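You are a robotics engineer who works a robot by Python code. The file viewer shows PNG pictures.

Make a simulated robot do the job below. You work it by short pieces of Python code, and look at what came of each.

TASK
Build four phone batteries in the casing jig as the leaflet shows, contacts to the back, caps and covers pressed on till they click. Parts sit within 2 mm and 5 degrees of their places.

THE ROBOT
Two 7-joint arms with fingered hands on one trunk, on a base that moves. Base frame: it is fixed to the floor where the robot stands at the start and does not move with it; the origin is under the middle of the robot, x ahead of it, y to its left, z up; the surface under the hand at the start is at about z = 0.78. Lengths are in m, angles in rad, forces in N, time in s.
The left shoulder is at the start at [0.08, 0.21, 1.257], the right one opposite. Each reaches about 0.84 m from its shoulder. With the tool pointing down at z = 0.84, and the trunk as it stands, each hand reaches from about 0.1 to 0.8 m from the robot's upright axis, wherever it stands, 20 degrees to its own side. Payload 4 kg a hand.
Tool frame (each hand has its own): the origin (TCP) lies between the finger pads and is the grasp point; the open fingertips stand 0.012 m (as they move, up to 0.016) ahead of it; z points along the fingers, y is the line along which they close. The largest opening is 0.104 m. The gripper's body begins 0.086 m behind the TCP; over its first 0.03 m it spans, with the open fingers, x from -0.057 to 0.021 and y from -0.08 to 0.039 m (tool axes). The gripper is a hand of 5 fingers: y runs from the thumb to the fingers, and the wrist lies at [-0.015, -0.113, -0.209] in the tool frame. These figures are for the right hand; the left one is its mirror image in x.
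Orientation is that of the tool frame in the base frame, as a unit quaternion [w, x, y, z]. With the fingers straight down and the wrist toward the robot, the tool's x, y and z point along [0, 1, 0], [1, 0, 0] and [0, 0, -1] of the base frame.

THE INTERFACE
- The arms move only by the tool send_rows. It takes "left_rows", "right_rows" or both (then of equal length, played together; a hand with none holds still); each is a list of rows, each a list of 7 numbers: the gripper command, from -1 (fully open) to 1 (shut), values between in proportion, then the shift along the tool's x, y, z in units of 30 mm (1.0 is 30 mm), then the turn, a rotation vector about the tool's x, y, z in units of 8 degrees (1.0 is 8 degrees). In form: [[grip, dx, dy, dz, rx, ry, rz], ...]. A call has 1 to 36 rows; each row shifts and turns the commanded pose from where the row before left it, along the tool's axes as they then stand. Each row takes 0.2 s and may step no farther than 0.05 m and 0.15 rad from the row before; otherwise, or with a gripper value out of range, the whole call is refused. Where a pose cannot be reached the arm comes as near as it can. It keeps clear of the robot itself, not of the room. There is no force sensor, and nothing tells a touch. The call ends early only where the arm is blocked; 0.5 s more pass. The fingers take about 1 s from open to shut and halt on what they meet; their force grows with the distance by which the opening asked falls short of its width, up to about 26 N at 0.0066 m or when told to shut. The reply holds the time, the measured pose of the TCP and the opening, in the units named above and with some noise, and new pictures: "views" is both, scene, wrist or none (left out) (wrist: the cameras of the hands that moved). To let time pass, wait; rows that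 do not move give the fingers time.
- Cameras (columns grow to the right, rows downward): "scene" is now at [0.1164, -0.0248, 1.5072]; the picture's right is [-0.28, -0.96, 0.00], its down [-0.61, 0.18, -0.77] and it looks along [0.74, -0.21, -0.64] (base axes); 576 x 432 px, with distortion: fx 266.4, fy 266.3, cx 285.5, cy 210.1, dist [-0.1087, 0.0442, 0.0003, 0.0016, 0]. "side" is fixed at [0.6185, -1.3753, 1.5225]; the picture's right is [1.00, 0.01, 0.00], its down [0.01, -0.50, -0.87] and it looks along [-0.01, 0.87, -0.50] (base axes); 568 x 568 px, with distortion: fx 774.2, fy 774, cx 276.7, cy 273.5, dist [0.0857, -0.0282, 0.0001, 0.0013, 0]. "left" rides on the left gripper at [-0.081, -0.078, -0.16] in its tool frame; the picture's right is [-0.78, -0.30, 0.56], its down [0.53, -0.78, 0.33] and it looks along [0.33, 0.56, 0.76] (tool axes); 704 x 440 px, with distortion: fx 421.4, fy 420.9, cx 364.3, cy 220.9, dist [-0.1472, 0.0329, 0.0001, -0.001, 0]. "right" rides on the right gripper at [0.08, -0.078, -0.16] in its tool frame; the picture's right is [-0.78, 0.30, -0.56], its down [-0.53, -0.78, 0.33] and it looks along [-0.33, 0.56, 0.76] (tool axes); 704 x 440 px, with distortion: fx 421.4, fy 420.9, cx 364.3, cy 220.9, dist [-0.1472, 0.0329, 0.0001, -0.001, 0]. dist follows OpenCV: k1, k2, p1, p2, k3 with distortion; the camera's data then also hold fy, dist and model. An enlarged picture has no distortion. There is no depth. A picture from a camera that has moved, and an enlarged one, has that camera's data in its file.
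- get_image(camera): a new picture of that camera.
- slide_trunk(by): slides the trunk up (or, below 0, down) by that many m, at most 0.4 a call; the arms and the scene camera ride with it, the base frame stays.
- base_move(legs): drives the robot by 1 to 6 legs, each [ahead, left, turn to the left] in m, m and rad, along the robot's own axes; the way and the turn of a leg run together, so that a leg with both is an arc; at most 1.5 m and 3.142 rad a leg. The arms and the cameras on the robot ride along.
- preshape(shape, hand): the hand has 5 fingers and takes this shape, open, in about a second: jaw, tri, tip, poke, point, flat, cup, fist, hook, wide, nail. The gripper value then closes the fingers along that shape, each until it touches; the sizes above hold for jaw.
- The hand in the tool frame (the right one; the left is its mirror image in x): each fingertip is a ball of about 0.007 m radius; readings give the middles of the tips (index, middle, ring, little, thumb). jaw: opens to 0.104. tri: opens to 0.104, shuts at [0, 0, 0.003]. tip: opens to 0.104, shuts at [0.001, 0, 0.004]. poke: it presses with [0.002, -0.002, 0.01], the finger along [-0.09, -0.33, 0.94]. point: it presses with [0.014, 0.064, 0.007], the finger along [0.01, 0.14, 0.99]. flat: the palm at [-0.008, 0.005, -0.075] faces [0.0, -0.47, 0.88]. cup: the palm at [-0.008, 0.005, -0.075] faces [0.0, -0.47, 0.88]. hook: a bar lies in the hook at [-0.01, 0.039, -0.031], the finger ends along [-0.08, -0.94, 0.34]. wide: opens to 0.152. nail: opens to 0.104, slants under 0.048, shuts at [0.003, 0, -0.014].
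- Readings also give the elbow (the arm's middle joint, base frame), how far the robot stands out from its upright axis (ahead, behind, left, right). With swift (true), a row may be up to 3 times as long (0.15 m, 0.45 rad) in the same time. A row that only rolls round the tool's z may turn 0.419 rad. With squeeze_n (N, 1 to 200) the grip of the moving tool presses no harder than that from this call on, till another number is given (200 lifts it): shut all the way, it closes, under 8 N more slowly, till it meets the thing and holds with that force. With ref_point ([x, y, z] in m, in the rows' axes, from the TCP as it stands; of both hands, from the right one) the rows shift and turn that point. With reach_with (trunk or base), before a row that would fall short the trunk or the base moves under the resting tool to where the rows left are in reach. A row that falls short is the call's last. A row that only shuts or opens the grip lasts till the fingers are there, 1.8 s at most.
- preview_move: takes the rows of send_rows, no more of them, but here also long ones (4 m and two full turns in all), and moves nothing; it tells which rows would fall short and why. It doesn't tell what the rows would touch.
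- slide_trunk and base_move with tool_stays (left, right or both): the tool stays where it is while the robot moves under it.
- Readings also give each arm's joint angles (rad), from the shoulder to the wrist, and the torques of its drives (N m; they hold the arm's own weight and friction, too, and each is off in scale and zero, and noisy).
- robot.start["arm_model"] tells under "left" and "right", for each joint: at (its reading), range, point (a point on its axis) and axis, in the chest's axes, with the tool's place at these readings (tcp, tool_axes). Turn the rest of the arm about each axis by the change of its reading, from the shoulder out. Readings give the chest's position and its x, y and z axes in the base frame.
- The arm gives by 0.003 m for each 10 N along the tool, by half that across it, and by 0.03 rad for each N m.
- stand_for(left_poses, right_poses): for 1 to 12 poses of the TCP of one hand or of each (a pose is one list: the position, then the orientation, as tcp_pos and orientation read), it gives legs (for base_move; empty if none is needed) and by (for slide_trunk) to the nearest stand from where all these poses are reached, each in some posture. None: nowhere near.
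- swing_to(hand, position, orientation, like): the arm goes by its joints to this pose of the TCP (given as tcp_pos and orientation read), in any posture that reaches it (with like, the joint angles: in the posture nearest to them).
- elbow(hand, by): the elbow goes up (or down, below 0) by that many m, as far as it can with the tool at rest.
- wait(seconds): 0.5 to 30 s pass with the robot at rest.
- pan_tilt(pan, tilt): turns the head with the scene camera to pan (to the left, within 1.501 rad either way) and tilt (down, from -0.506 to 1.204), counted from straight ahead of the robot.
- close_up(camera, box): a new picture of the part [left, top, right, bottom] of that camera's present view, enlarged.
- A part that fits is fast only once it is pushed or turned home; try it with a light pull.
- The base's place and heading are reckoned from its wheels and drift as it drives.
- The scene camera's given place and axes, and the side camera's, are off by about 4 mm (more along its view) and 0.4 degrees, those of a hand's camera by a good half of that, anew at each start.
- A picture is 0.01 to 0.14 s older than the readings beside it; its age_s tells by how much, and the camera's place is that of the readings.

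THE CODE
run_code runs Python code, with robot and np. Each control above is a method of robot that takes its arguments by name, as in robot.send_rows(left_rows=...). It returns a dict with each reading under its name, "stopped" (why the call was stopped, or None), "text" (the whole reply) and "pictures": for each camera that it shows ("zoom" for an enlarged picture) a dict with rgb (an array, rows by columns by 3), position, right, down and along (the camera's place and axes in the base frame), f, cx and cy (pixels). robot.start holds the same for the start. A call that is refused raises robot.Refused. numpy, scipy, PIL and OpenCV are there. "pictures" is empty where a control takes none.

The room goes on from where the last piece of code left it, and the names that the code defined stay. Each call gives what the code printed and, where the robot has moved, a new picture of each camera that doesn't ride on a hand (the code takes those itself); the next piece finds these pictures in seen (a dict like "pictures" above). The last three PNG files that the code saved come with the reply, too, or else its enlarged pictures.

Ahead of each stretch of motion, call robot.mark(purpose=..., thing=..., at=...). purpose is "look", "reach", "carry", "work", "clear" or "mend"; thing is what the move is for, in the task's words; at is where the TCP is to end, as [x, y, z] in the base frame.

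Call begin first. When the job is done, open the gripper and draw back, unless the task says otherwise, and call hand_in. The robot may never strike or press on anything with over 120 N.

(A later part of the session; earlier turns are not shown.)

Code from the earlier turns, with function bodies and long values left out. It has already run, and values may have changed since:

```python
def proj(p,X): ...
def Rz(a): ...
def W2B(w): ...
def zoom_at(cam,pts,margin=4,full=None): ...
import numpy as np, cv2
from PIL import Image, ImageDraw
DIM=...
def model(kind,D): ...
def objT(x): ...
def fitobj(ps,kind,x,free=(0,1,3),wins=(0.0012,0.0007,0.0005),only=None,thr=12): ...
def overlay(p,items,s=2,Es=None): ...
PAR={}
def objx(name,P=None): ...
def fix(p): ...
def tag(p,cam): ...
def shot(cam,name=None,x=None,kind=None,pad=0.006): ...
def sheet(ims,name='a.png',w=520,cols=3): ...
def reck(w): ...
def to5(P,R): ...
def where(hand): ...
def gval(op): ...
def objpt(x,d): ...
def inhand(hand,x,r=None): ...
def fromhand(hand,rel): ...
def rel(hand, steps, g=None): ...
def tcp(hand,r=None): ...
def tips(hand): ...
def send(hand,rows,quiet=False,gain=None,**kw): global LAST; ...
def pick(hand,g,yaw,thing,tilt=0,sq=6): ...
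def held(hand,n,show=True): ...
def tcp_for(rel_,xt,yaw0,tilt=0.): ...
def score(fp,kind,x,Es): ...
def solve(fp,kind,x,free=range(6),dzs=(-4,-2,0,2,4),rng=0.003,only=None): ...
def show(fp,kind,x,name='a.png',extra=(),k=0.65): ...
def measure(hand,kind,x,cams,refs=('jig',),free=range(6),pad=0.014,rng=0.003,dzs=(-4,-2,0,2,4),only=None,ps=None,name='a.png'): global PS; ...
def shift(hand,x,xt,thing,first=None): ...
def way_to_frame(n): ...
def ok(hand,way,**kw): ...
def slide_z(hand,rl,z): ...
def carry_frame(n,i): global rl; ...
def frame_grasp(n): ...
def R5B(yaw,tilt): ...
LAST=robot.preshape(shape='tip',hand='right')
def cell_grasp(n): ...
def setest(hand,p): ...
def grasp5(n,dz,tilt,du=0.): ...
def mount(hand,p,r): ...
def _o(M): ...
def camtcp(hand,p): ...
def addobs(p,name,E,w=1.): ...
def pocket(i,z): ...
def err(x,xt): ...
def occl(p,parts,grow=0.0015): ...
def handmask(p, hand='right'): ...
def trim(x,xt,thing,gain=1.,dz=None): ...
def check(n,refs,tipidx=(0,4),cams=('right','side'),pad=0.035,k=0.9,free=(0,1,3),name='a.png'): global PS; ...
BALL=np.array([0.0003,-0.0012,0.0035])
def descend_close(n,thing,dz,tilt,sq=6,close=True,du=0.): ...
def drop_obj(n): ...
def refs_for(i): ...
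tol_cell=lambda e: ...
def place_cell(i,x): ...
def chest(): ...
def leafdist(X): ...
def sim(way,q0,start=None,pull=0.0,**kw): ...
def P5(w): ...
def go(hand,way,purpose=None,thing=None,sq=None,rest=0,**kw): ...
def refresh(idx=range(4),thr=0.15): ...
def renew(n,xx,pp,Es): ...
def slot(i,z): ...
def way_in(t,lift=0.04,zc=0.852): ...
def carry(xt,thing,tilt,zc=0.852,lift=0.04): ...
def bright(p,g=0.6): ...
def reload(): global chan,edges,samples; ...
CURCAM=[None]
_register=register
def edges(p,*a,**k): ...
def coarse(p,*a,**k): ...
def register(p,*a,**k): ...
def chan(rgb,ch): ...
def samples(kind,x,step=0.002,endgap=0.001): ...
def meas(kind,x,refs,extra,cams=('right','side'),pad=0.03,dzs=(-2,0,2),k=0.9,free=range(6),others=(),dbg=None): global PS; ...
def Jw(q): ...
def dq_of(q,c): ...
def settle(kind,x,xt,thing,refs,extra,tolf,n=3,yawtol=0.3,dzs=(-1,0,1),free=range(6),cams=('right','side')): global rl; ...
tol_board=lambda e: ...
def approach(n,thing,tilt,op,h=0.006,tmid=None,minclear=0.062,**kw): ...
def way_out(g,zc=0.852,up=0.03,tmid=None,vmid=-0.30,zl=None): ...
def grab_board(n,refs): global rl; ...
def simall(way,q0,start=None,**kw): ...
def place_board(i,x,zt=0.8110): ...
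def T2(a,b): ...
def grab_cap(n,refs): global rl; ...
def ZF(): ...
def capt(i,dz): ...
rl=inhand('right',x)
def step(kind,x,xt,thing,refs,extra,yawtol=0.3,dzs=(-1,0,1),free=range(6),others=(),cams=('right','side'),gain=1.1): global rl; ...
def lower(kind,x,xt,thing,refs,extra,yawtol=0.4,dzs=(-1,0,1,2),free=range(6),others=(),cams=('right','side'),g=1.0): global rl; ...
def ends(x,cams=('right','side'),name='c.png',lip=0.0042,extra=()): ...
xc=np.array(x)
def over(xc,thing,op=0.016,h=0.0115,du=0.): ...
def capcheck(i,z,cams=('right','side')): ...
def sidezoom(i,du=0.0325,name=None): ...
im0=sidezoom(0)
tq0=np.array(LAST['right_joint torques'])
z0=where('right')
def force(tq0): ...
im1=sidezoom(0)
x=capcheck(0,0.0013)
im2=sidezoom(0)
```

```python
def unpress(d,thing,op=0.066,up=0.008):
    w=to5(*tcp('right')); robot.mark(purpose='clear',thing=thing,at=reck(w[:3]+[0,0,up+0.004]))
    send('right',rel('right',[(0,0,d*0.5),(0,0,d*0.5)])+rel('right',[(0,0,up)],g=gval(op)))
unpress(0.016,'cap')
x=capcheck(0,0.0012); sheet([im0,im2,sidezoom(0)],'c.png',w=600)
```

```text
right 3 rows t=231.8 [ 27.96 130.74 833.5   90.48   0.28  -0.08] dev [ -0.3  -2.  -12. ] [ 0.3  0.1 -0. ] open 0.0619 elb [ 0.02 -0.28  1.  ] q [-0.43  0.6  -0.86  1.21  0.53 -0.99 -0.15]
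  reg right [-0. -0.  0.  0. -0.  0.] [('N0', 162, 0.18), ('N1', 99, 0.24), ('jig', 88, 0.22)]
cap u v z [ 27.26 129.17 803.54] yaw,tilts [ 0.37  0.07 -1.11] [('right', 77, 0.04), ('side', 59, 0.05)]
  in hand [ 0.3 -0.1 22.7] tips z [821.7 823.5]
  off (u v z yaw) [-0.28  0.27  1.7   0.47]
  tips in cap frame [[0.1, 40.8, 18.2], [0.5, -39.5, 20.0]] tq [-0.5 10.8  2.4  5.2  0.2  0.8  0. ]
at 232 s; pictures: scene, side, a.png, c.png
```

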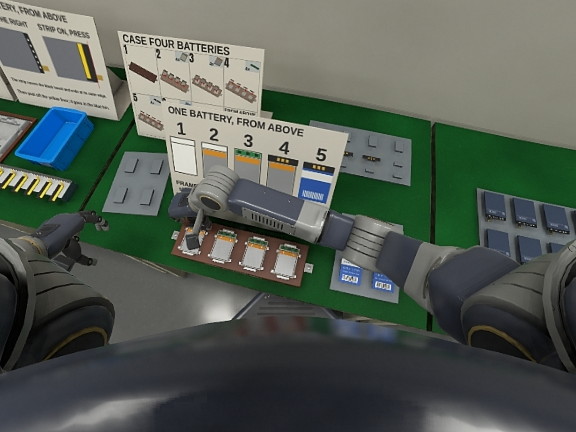

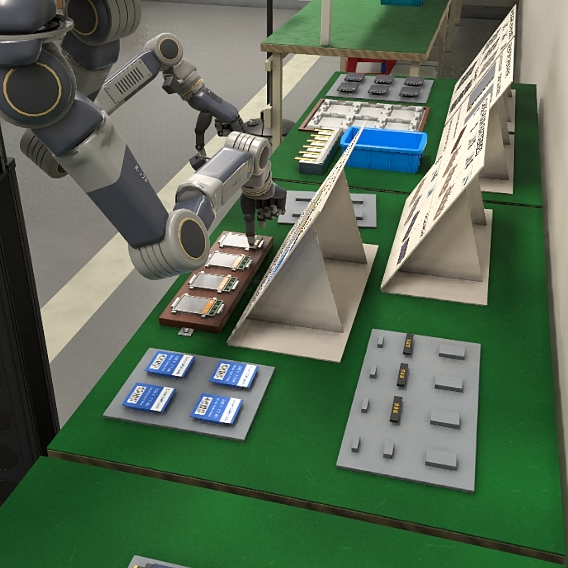

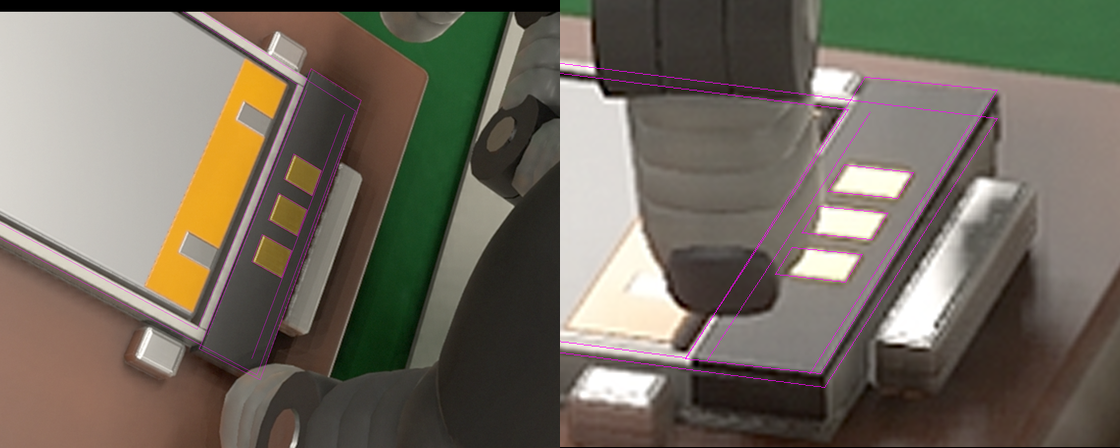

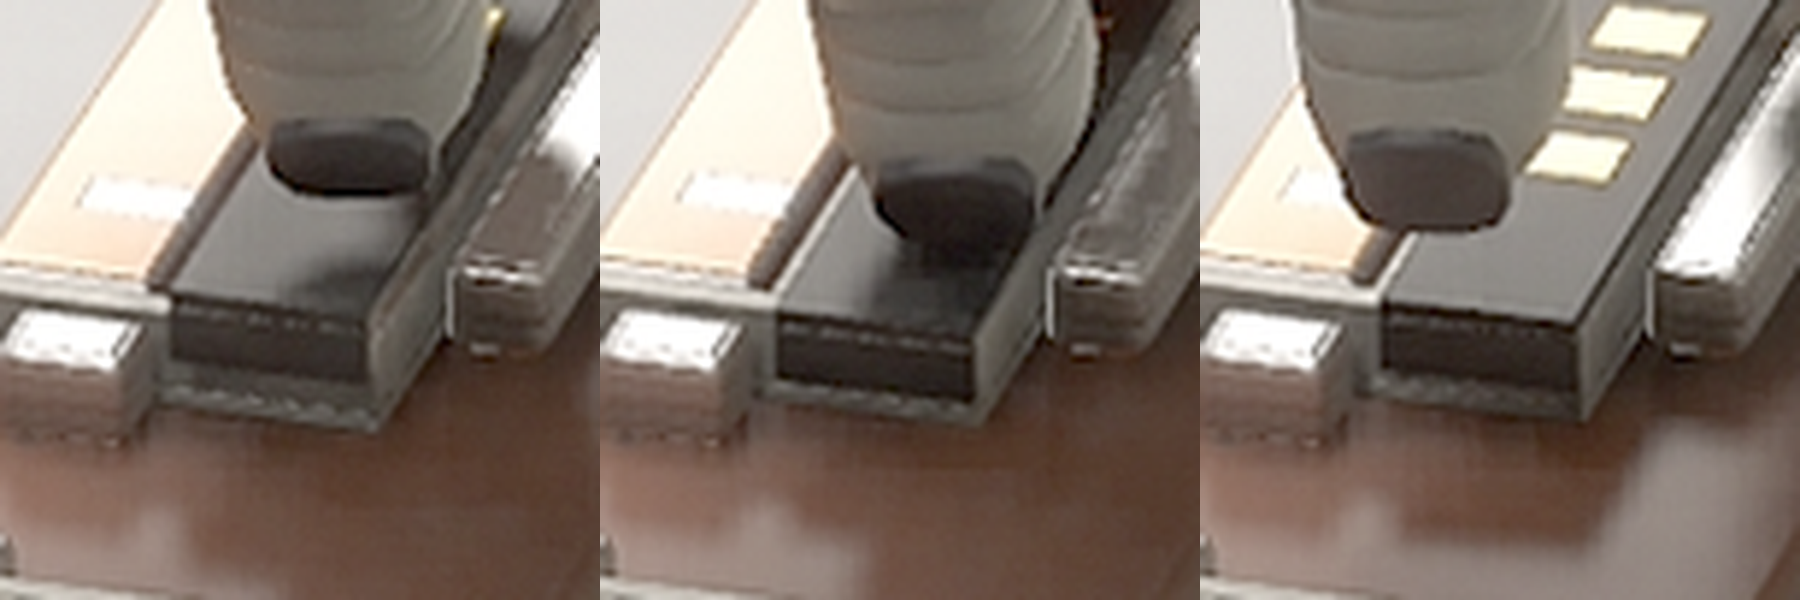

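```python
ends(x)
```

```text
at 232 s; pictures: c.png
```

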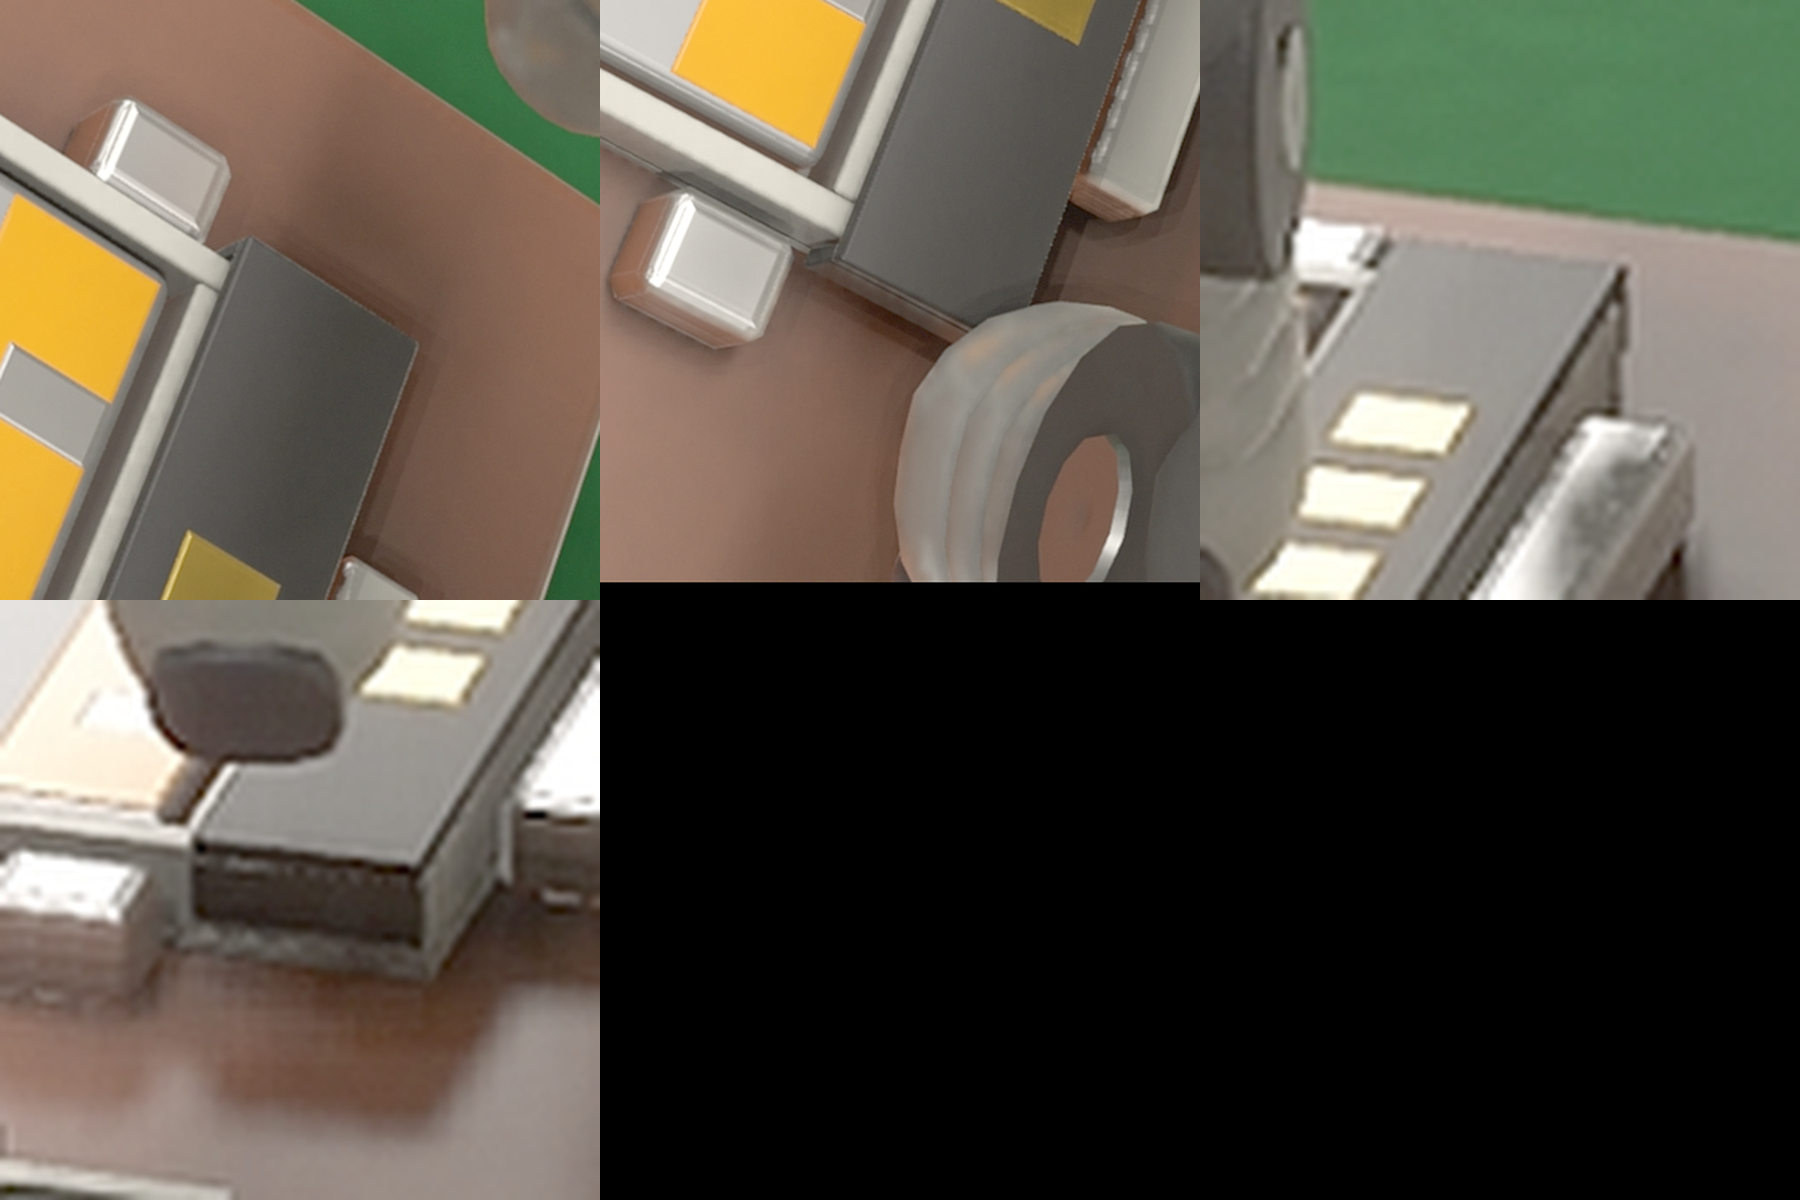

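```python
def both(i,kind,x,cams=('right','side'),refs=None,others=(),free=range(6)):
    n='N%d'%i; refs=refs or tuple(r for r in refs_for(i) if r!=n)
    ps=[shot(c,x=np.r_[objx(n),0,0],kind='frame',pad=0.03) for c in cams]
    for p in ps:
        if p['cam']!='side': register(p,refs,[(kind,x)]+list(others))
    fp=[fix(p) for p in ps]; xn=np.r_[objx(n),0,0]
    xn,Es,q=fitobj(fp,'frame',xn,free=(0,1,3),wins=(0.001,0.0006,0.0004)); print(n,'shift',((xn[:3]-objx(n)[:3])*1000).round(2),np.degrees(xn[3]-objx(n)[3]).round(2),q)
    y,E2=solve(fp,kind,x,free,(-1,0,1),0.001)
    print(kind,'in frame',(((y[:3]-xn[:3])@Rz(xn[3]))*1000).round(2),np.degrees(y[3:]-xn[3:]).round(2),[len(E) for E in E2])
    ims=[]
    for p in fp:
        s=2 if p['cam']=='right' else 3
        im=overlay(bright(p,0.7),[(kind,y),('frame',xn)],s); R,t=objT(xn); c=proj(p,np.array([m[0] for m in model('frame',DIM)])@R.T+t)*s
        m=(c.max(0)+c.min(0))/2; h=max(np.ptp(c[:,0]),np.ptp(c[:,1]))*0.65; ims.append(im.crop((m[0]-h,m[1]-h*.8,m[0]+h,m[1]+h*.8)))
    sheet(ims,'a.png',w=800); return xn,y,ps,Es
xn,y,ps_,Es_=both(0,'cap',x)
```

```text
  reg right [ 0.1 -0.4 -0.2  0.1 -0.2  0.5] [('N1', 114, 0.03), ('jig', 103, 0.08)]
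N0 shift [-0.32  0.63  0.  ] 0.24 (354, 0.064)
cap in frame [32.39 -0.12  1.46] [ 0.2   0.09 -0.98] [75, 59]
at 232 s; pictures: a.png
```

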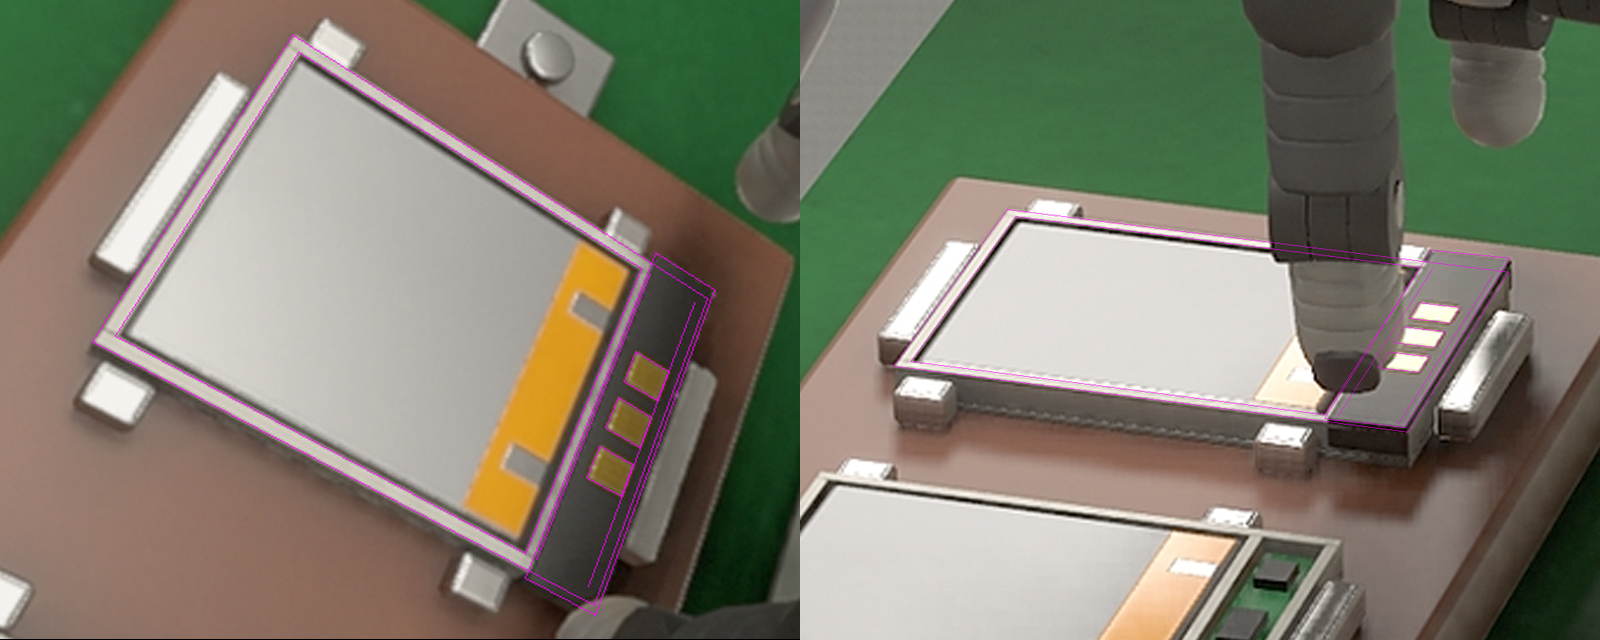

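```python
print([k for k in PAR if k[0]=='O' and k[1]=='N0'])
PLACED={}
def register(p,refs,parts=(),**k):
    CURCAM[0]=p.get('cam'); return _register(p,refs,list(parts)+list(PLACED.values()),**k)
def setframe(i,xn):
    ks=[k for k in PAR if k[0]=='O' and k[1]=='N%d'%i]; old=objx('N%d'%i)
    for k in ks:
        j=[jj for jj in (0,1,3) if PAR[k]==old[jj]]; assert len(j)==1; PAR[k]=xn[j[0]]
setframe(0,xn); PLACED['cap0']=('cap',y); print(objx('N0'),xn)
approach('K3','cap',0,0.066,up=0.015); check('K3',('K3','K2'))
```

```text
[('O', 'N0', 0), ('O', 'N0', 1), ('O', 'N0', 3)]
[-0.0053  0.1296  0.8018  0.0024] [-0.0053  0.1296  0.8018  0.0024  0.      0.    ]
sim (array([ 0.37,  0.82, -0.13,  0.61,  0.74, -1.5 , -1.72]), array([ 0.09, -0.4 ,  1.04]), np.float64(0.158))
right 25 rows t=237.4 [ 367.28 -303.72  805.2    90.81   -0.06   -0.04] dev [-1.2 -0.9  1. ] [-0.1 -0.2  0.1] open 0.0667 elb [ 0.08 -0.39  1.03] q [ 0.35  0.79 -0.04  0.66  0.67 -1.53 -1.73]
  reg right [-0.2 -0.1  1.1 -0.4 -1.  -0.6] [('K3', 77, 0.06), ('K2', 59, 0.04)]
K3 moved [ 0. -0.  0.] [1.06 0.   0.  ] [77, 20]
  tips in part frame [[0.1, 40.1, 7.5], [-0.1, -40.4, 7.5]] [ 367.93 -304.13  806.37   90.75   -0.12   -0.08]
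at 237 s; pictures: scene, side, a.png
```

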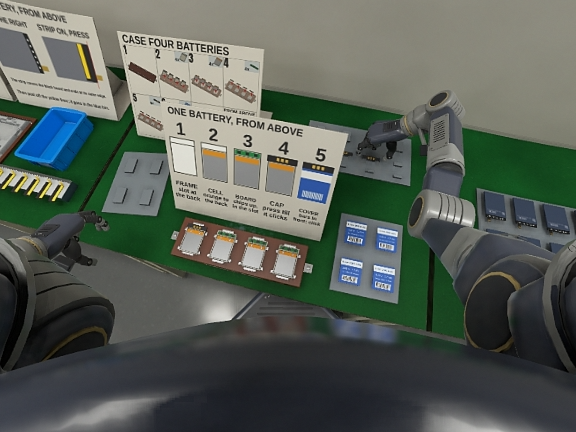

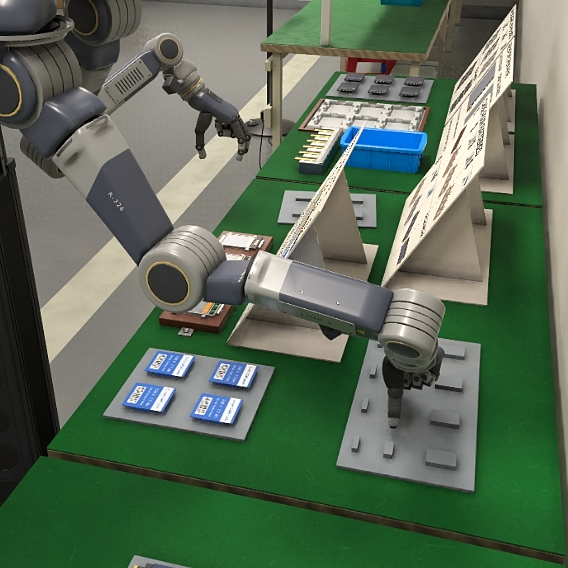

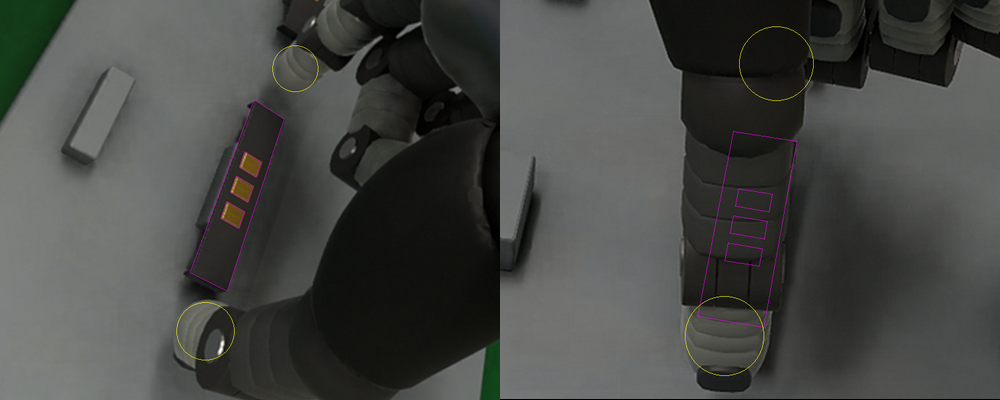

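```python
grab_cap('K3',('K3','K2'))
carry(capt(1,0.0115),'cap',0); x=meas('cap',fromhand('right',rl),refs_for(1),('N1',),dzs=(-2,-1,0,1,2)); rl=inhand('right',x); err(x,capt(1,0.0115))
```

```text
right 5 rows t=239.0 [ 367.6  -302.54  797.19   90.74   -0.14   -0.13] dev [-1.2  1.3  0.7] [-0.2 -0.1  0. ] open 0.0566 elb [ 0.09 -0.39  1.03] q [ 0.35  0.79 -0.04  0.64  0.67 -1.51 -1.74]
  reg right [-0.4  0.6 -0.7 -0.2  0.5  1.1] [('K3', 58, 0.18), ('K2', 61, 0.04)]
K3 moved [0.  0.8 0. ] [0.78 0.   0.  ] [67]
  tips in part frame [[-1.4, 36.0, -1.2], [-1.2, -34.5, -0.1]] [ 366.43 -302.21  797.72   90.73   -0.15   -0.18]
[-1.4031 -1.2519  2.6985] 0.0566
Traceback (most recent call last):
  File "code134", line 2, in <module>
    grab_cap('K3',('K3','K2'))
    ~~~~~~~~^^^^^^^^^^^^^^^^^^
  File "code117", line 8, in grab_cap
    assert 0.047<LAST['right_gripper_width']<0.054 and 0.0004<rl[1][2]<0.0042
           ^^^^^^^^^^^^^^^^^^^^^^^^^^^^^^^^^^^^^^^^^^^^^^^^^^^^^^^^^^^^^^^^^^
AssertionError
at 239 s; pictures: scene, side, b.png
```

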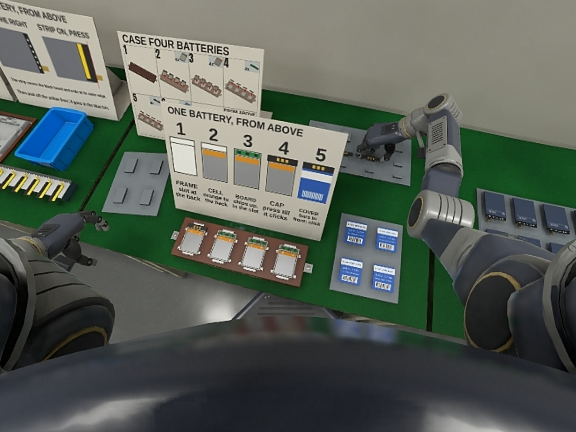

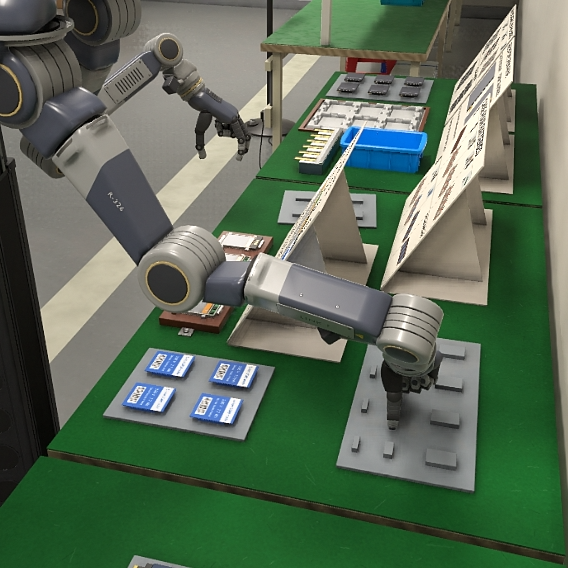

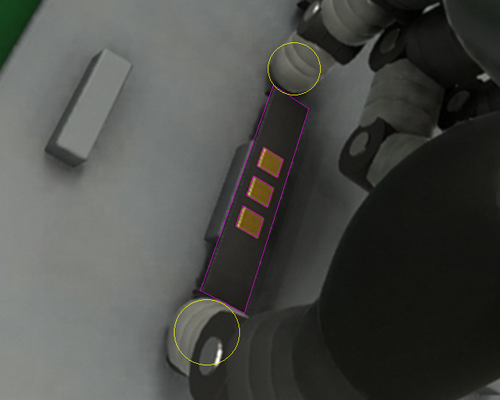

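```python
print(LAST['right_gripper_width'],np.round(LAST['right_joint torques'],1))
send('right',rel('right',[(0.0004,-0.0006,0.0006)],g=1.)+[[1.,0,0,0,0,0,0]])
x=check('K3',('K2',),cams=('right',),free=(0,1,3),name='b.png'); x[4:]=0; rl=inhand('right',x); print(rl[1]*1000,LAST['right_gripper_width'],np.round(LAST['right_joint torques'],1))
```

```text
0.0566 [ 0.3 12.2  0.6  5.1  0.4 -0.1  0. ]
right 2 rows t=239.9 [ 366.7  -303.25  797.95   90.73   -0.17   -0.17] dev [-0.3 -1.1 -0.9] [ 0.  -0.1 -0. ] open 0.0499 elb [ 0.09 -0.39  1.03] q [ 0.35  0.79 -0.04  0.64  0.67 -1.51 -1.74]
  reg right [ 0.1 -0.3 -0.4  0.7  0.7  0.4] [('K2', 63, 0.04)]
K3 moved [0.6 1.  0. ] [0.87 0.   0.  ] [69]
  tips in part frame [[-1.7, 31.6, -1.3], [-2.3, -33.5, -1.4]] [ 366.84 -303.11  797.33   90.71   -0.17   -0.2 ]
[-1.5222 -0.2233  2.3213] 0.0499 [-0.2 12.8  0.7  5.6  0.9 -0.2  0.1]
at 240 s; pictures: scene, side, b.png
```

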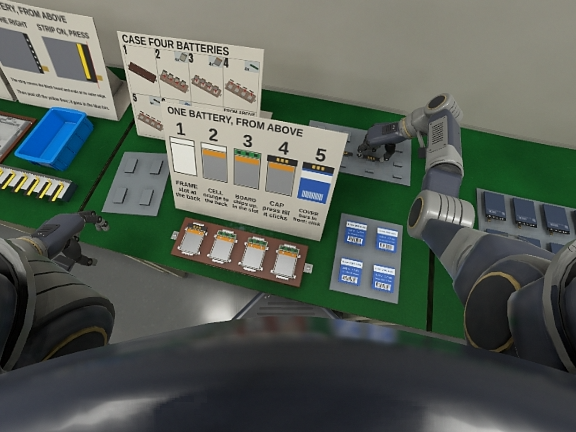

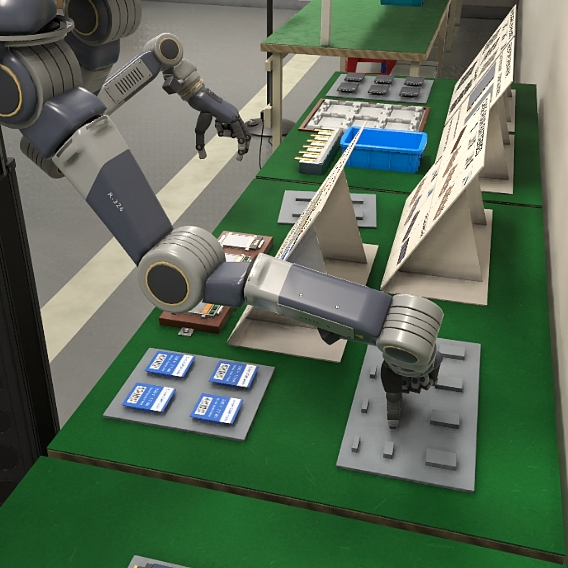

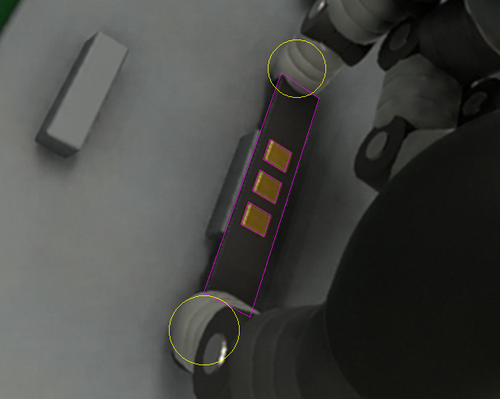

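```python
carry(capt(1,0.0115),'cap',0); x=meas('cap',fromhand('right',rl),refs_for(1),('N1',),dzs=(-2,-1,0,1,2)); rl=inhand('right',x); err(x,capt(1,0.0115))
```

```text
sim (array([-0.1 ,  0.33, -0.96,  1.5 ,  0.45, -1.07, -0.29]), array([-0.03, -0.36,  0.97]), np.float64(0.148))
right 23 rows t=245.0 [ 27.37  46.56 815.41  89.85   0.03   0.04] dev [ 1.5  2.8 -0.4] [0.1 0.1 0.2] open 0.05 elb [-0.03 -0.35  0.97] q [-0.12  0.33 -0.94  1.5   0.44 -1.07 -0.29]
  reg right [-0.6  0.7 -1.  -0.   0.5  0.6] [('N0', 55, 0.02), ('N1', 214, 0.06), ('N2', 87, 0.04), ('jig', 86, 0.06)]
cap u v z [ 29.37  47.11 811.41] yaw,tilts [-0.18 -0.84 -1.99] [('right', 73, 0.08), ('side', 66, 0.09)]
  in hand [-2.2 -0.1  3. ] tips z [811.  810.8]
  off (u v z yaw) [ 1.55  2.73 -1.93 -0.26]
at 245 s; pictures: scene, side, a.png
```

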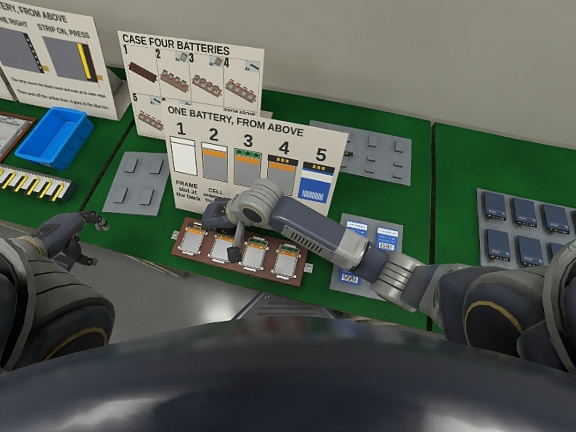

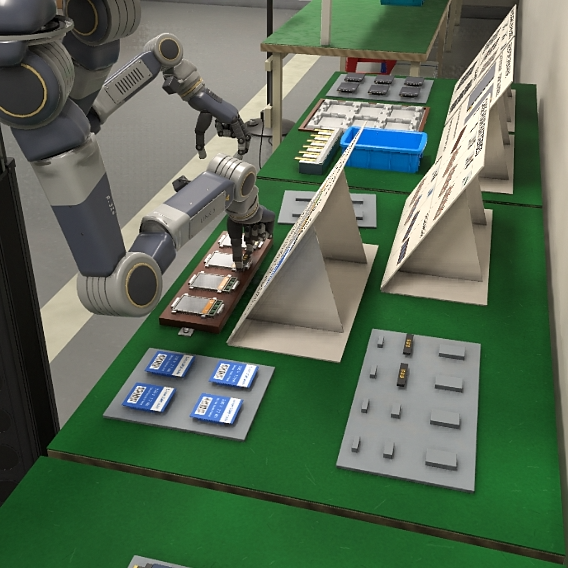

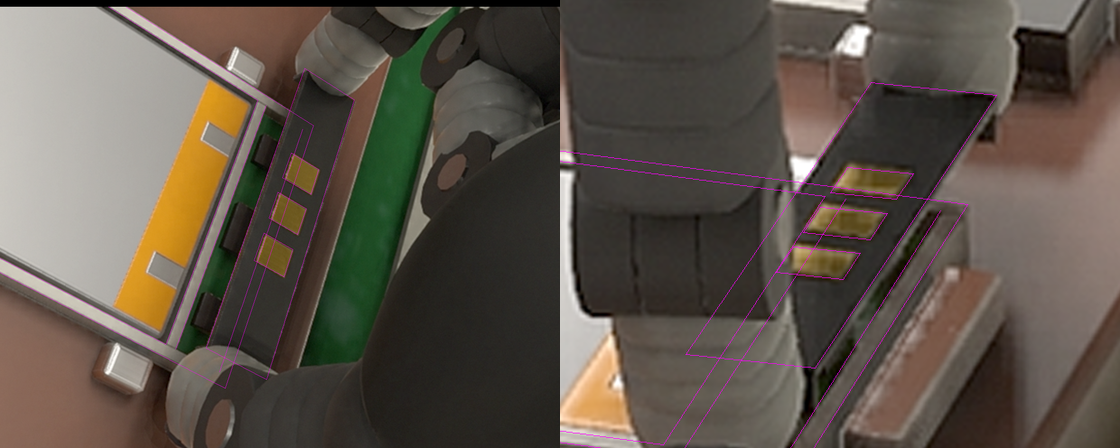

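```python
x=step('cap',x,capt(1,0.0056),'cap',refs_for(1),('N1',))
```

```text
reg right [ 0.6  0.1 -0.4 -0.5  1.4 -0.9] [('N0', 44, 0.01), ('N1', 191, 0.04), ('N2', 92, 0.03), ('jig', 79, 0.05)]
cap u v z [ 28.5   43.14 806.98] yaw,tilts [-0.31 -0.63 -1.45] [('right', 74, 0.04), ('side', 66, 0.07)]
  in hand [-2.2 -0.1  3.1] tips z [806.7 806.6]
  off (u v z yaw) [ 0.68 -1.24 -0.47 -0.39]
  tq [0.3 6.2 1.4 5.8 0.2 0.8 0. ]
at 246 s; pictures: scene, side, a.png
```

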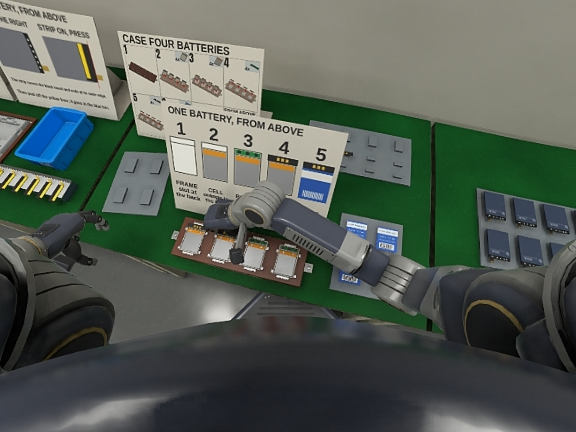

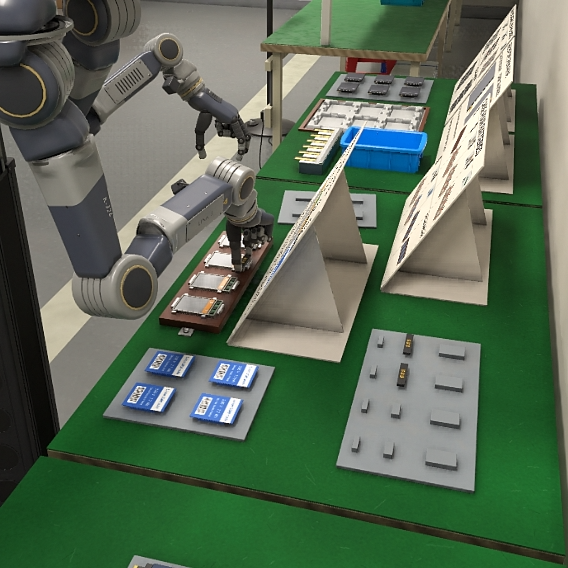

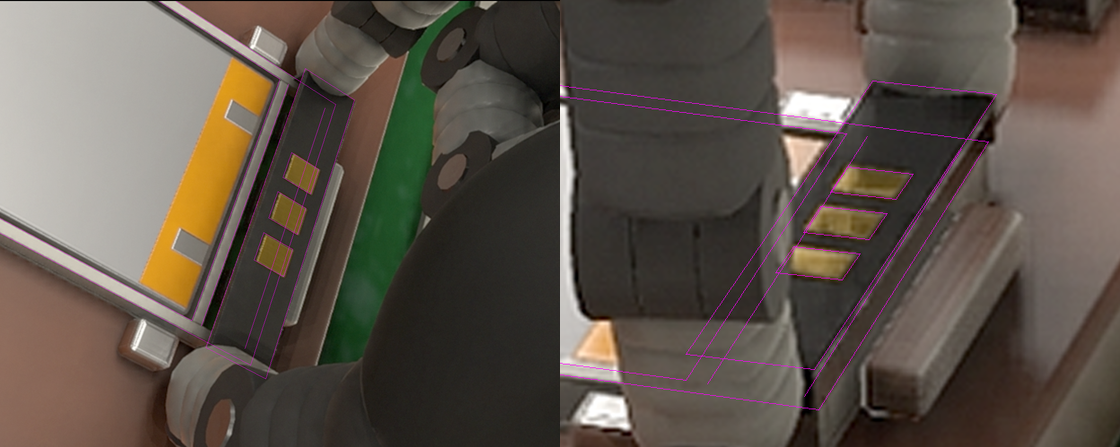

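```python
def capok(x,xt): 
    e=np.r_[(x[:3]-xt[:3])*1000,np.degrees(x[3]-xt[3])]; return abs(e[0])<0.9 and abs(e[1])<0.6 and abs(e[3])<1.2
xt=capt(1,x[2]-ZF()); x=step('cap',x,xt,'cap',refs_for(1),('N1',),yawtol=0.6)
if capok(x,xt): x=lower('cap',x,capt(1,0.0032),'cap',refs_for(1),('N1',),yawtol=0.6); ends(x)
```

```text
reg right [-0.   0.8 -0.9  1.1  0.2 -1.2] [('N0', 45, 0.01), ('N1', 168, 0.04), ('N2', 93, 0.03), ('jig', 95, 0.08)]
cap u v z [ 28.21  43.38 806.8 ] yaw,tilts [-0.34 -0.73 -1.4 ] [('right', 75, 0.04), ('side', 65, 0.12)]
  in hand [-2.  -0.2  2.9] tips z [806.2 806.1]
  off (u v z yaw) [ 0.39 -1.   -0.18 -0.42]
  tq [-0.2  6.9  1.4  5.7  0.2  0.8  0.1]
at 246 s; pictures: scene, side, a.png
```

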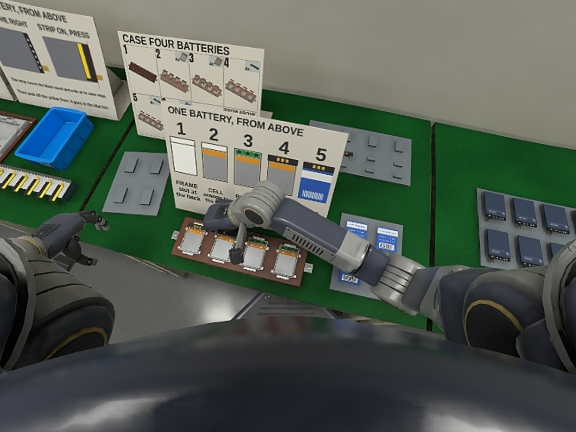

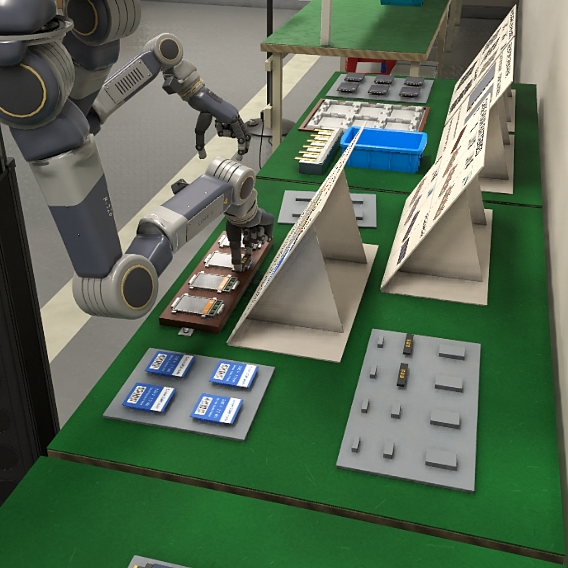

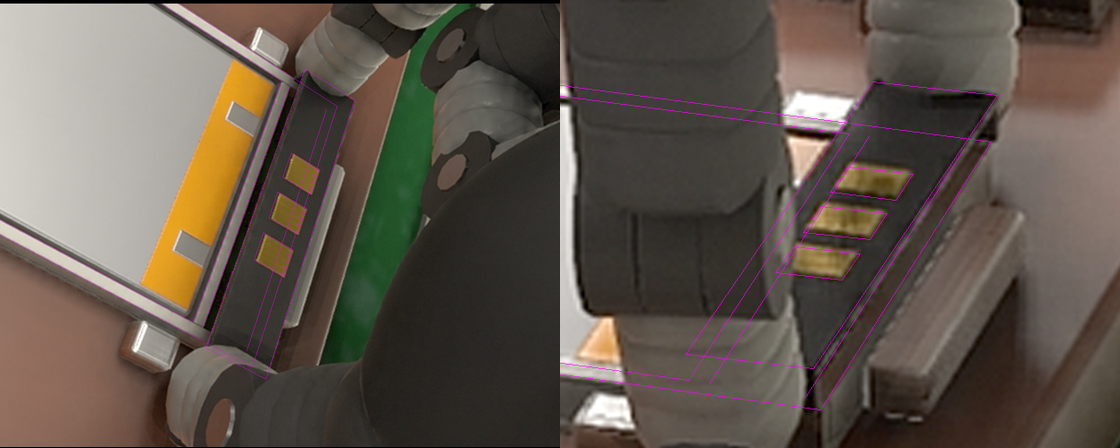

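```python
xt=capt(1,x[2]-ZF()); x=step('cap',x,xt,'cap',refs_for(1),('N1',),yawtol=0.6)
if capok(x,xt): x=lower('cap',x,capt(1,0.0032),'cap',refs_for(1),('N1',),yawtol=0.6,g=0.5); ends(x)
```

```text
reg right [ 0.9 -0.4 -0.2  1.9  1.5  0.4] [('N0', 47, 0.01), ('N1', 167, 0.03), ('N2', 88, 0.03), ('jig', 82, 0.06)]
cap u v z [ 26.86  44.52 806.28] yaw,tilts [-0.54 -1.07 -4.12] [('right', 75, 0.05), ('side', 47, 0.08)]
  in hand [-2.  -0.2  3. ] tips z [805.8 805.7]
  off (u v z yaw) [-0.96  0.13 -0.52 -0.63]
  tq [0.2 6.2 1.5 6.4 0.2 0.7 0.1]
at 247 s; pictures: scene, side, a.png
```

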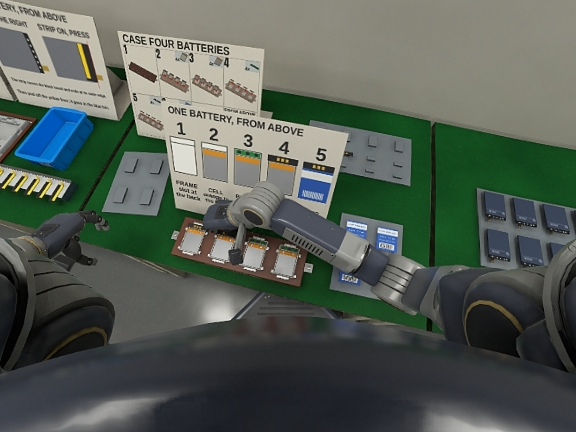

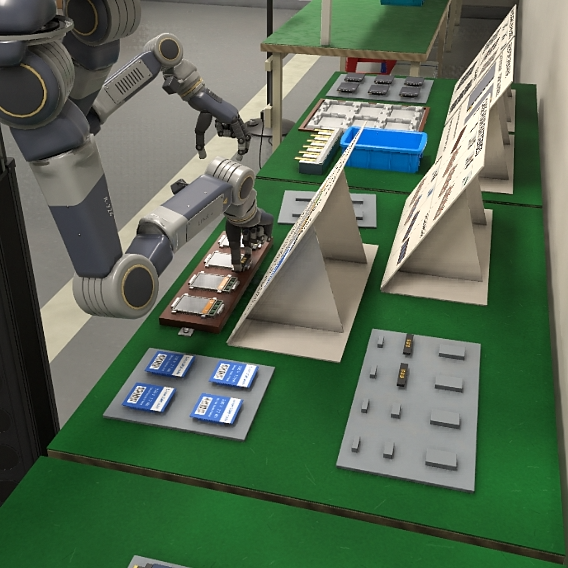

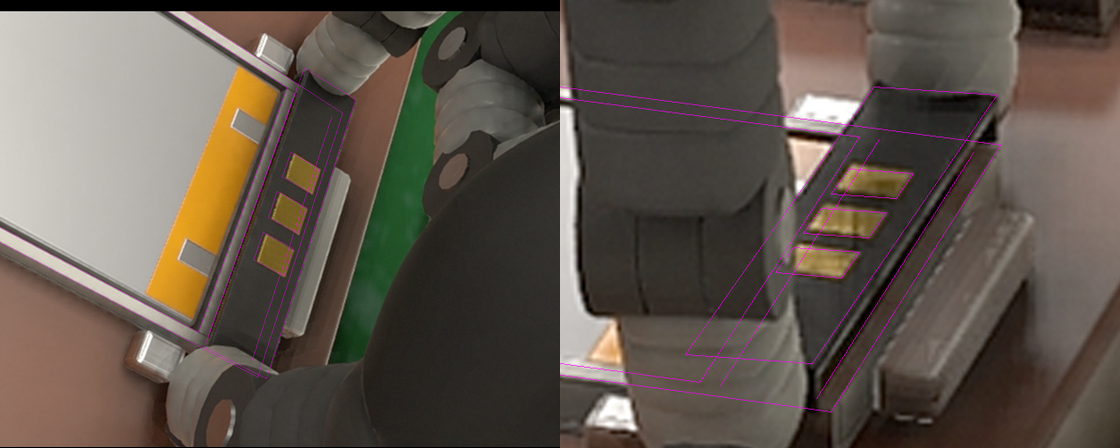

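```python
x=lower('cap',x,capt(1,0.0030),'cap',refs_for(1),('N1',),yawtol=0.8,g=1.0); ends(x)
```

```text
reg right [ 0.9  0.  -0.3  0.6  1.8  1.3] [('N0', 44, 0.01), ('N1', 168, 0.04), ('N2', 88, 0.04), ('jig', 84, 0.06)]
cap u v z [ 27.8   44.44 805.71] yaw,tilts [-0.3  -0.63 -1.42] [('right', 75, 0.04), ('side', 65, 0.13)]
  in hand [-2.1 -0.2  2.9] tips z [805.2 805. ]
  off (u v z yaw) [-0.02  0.06  0.87 -0.38]
  tq [0.1 6.1 1.5 5.8 0.2 0.9 0. ]
at 248 s; pictures: scene, side, a.png, c.png
```

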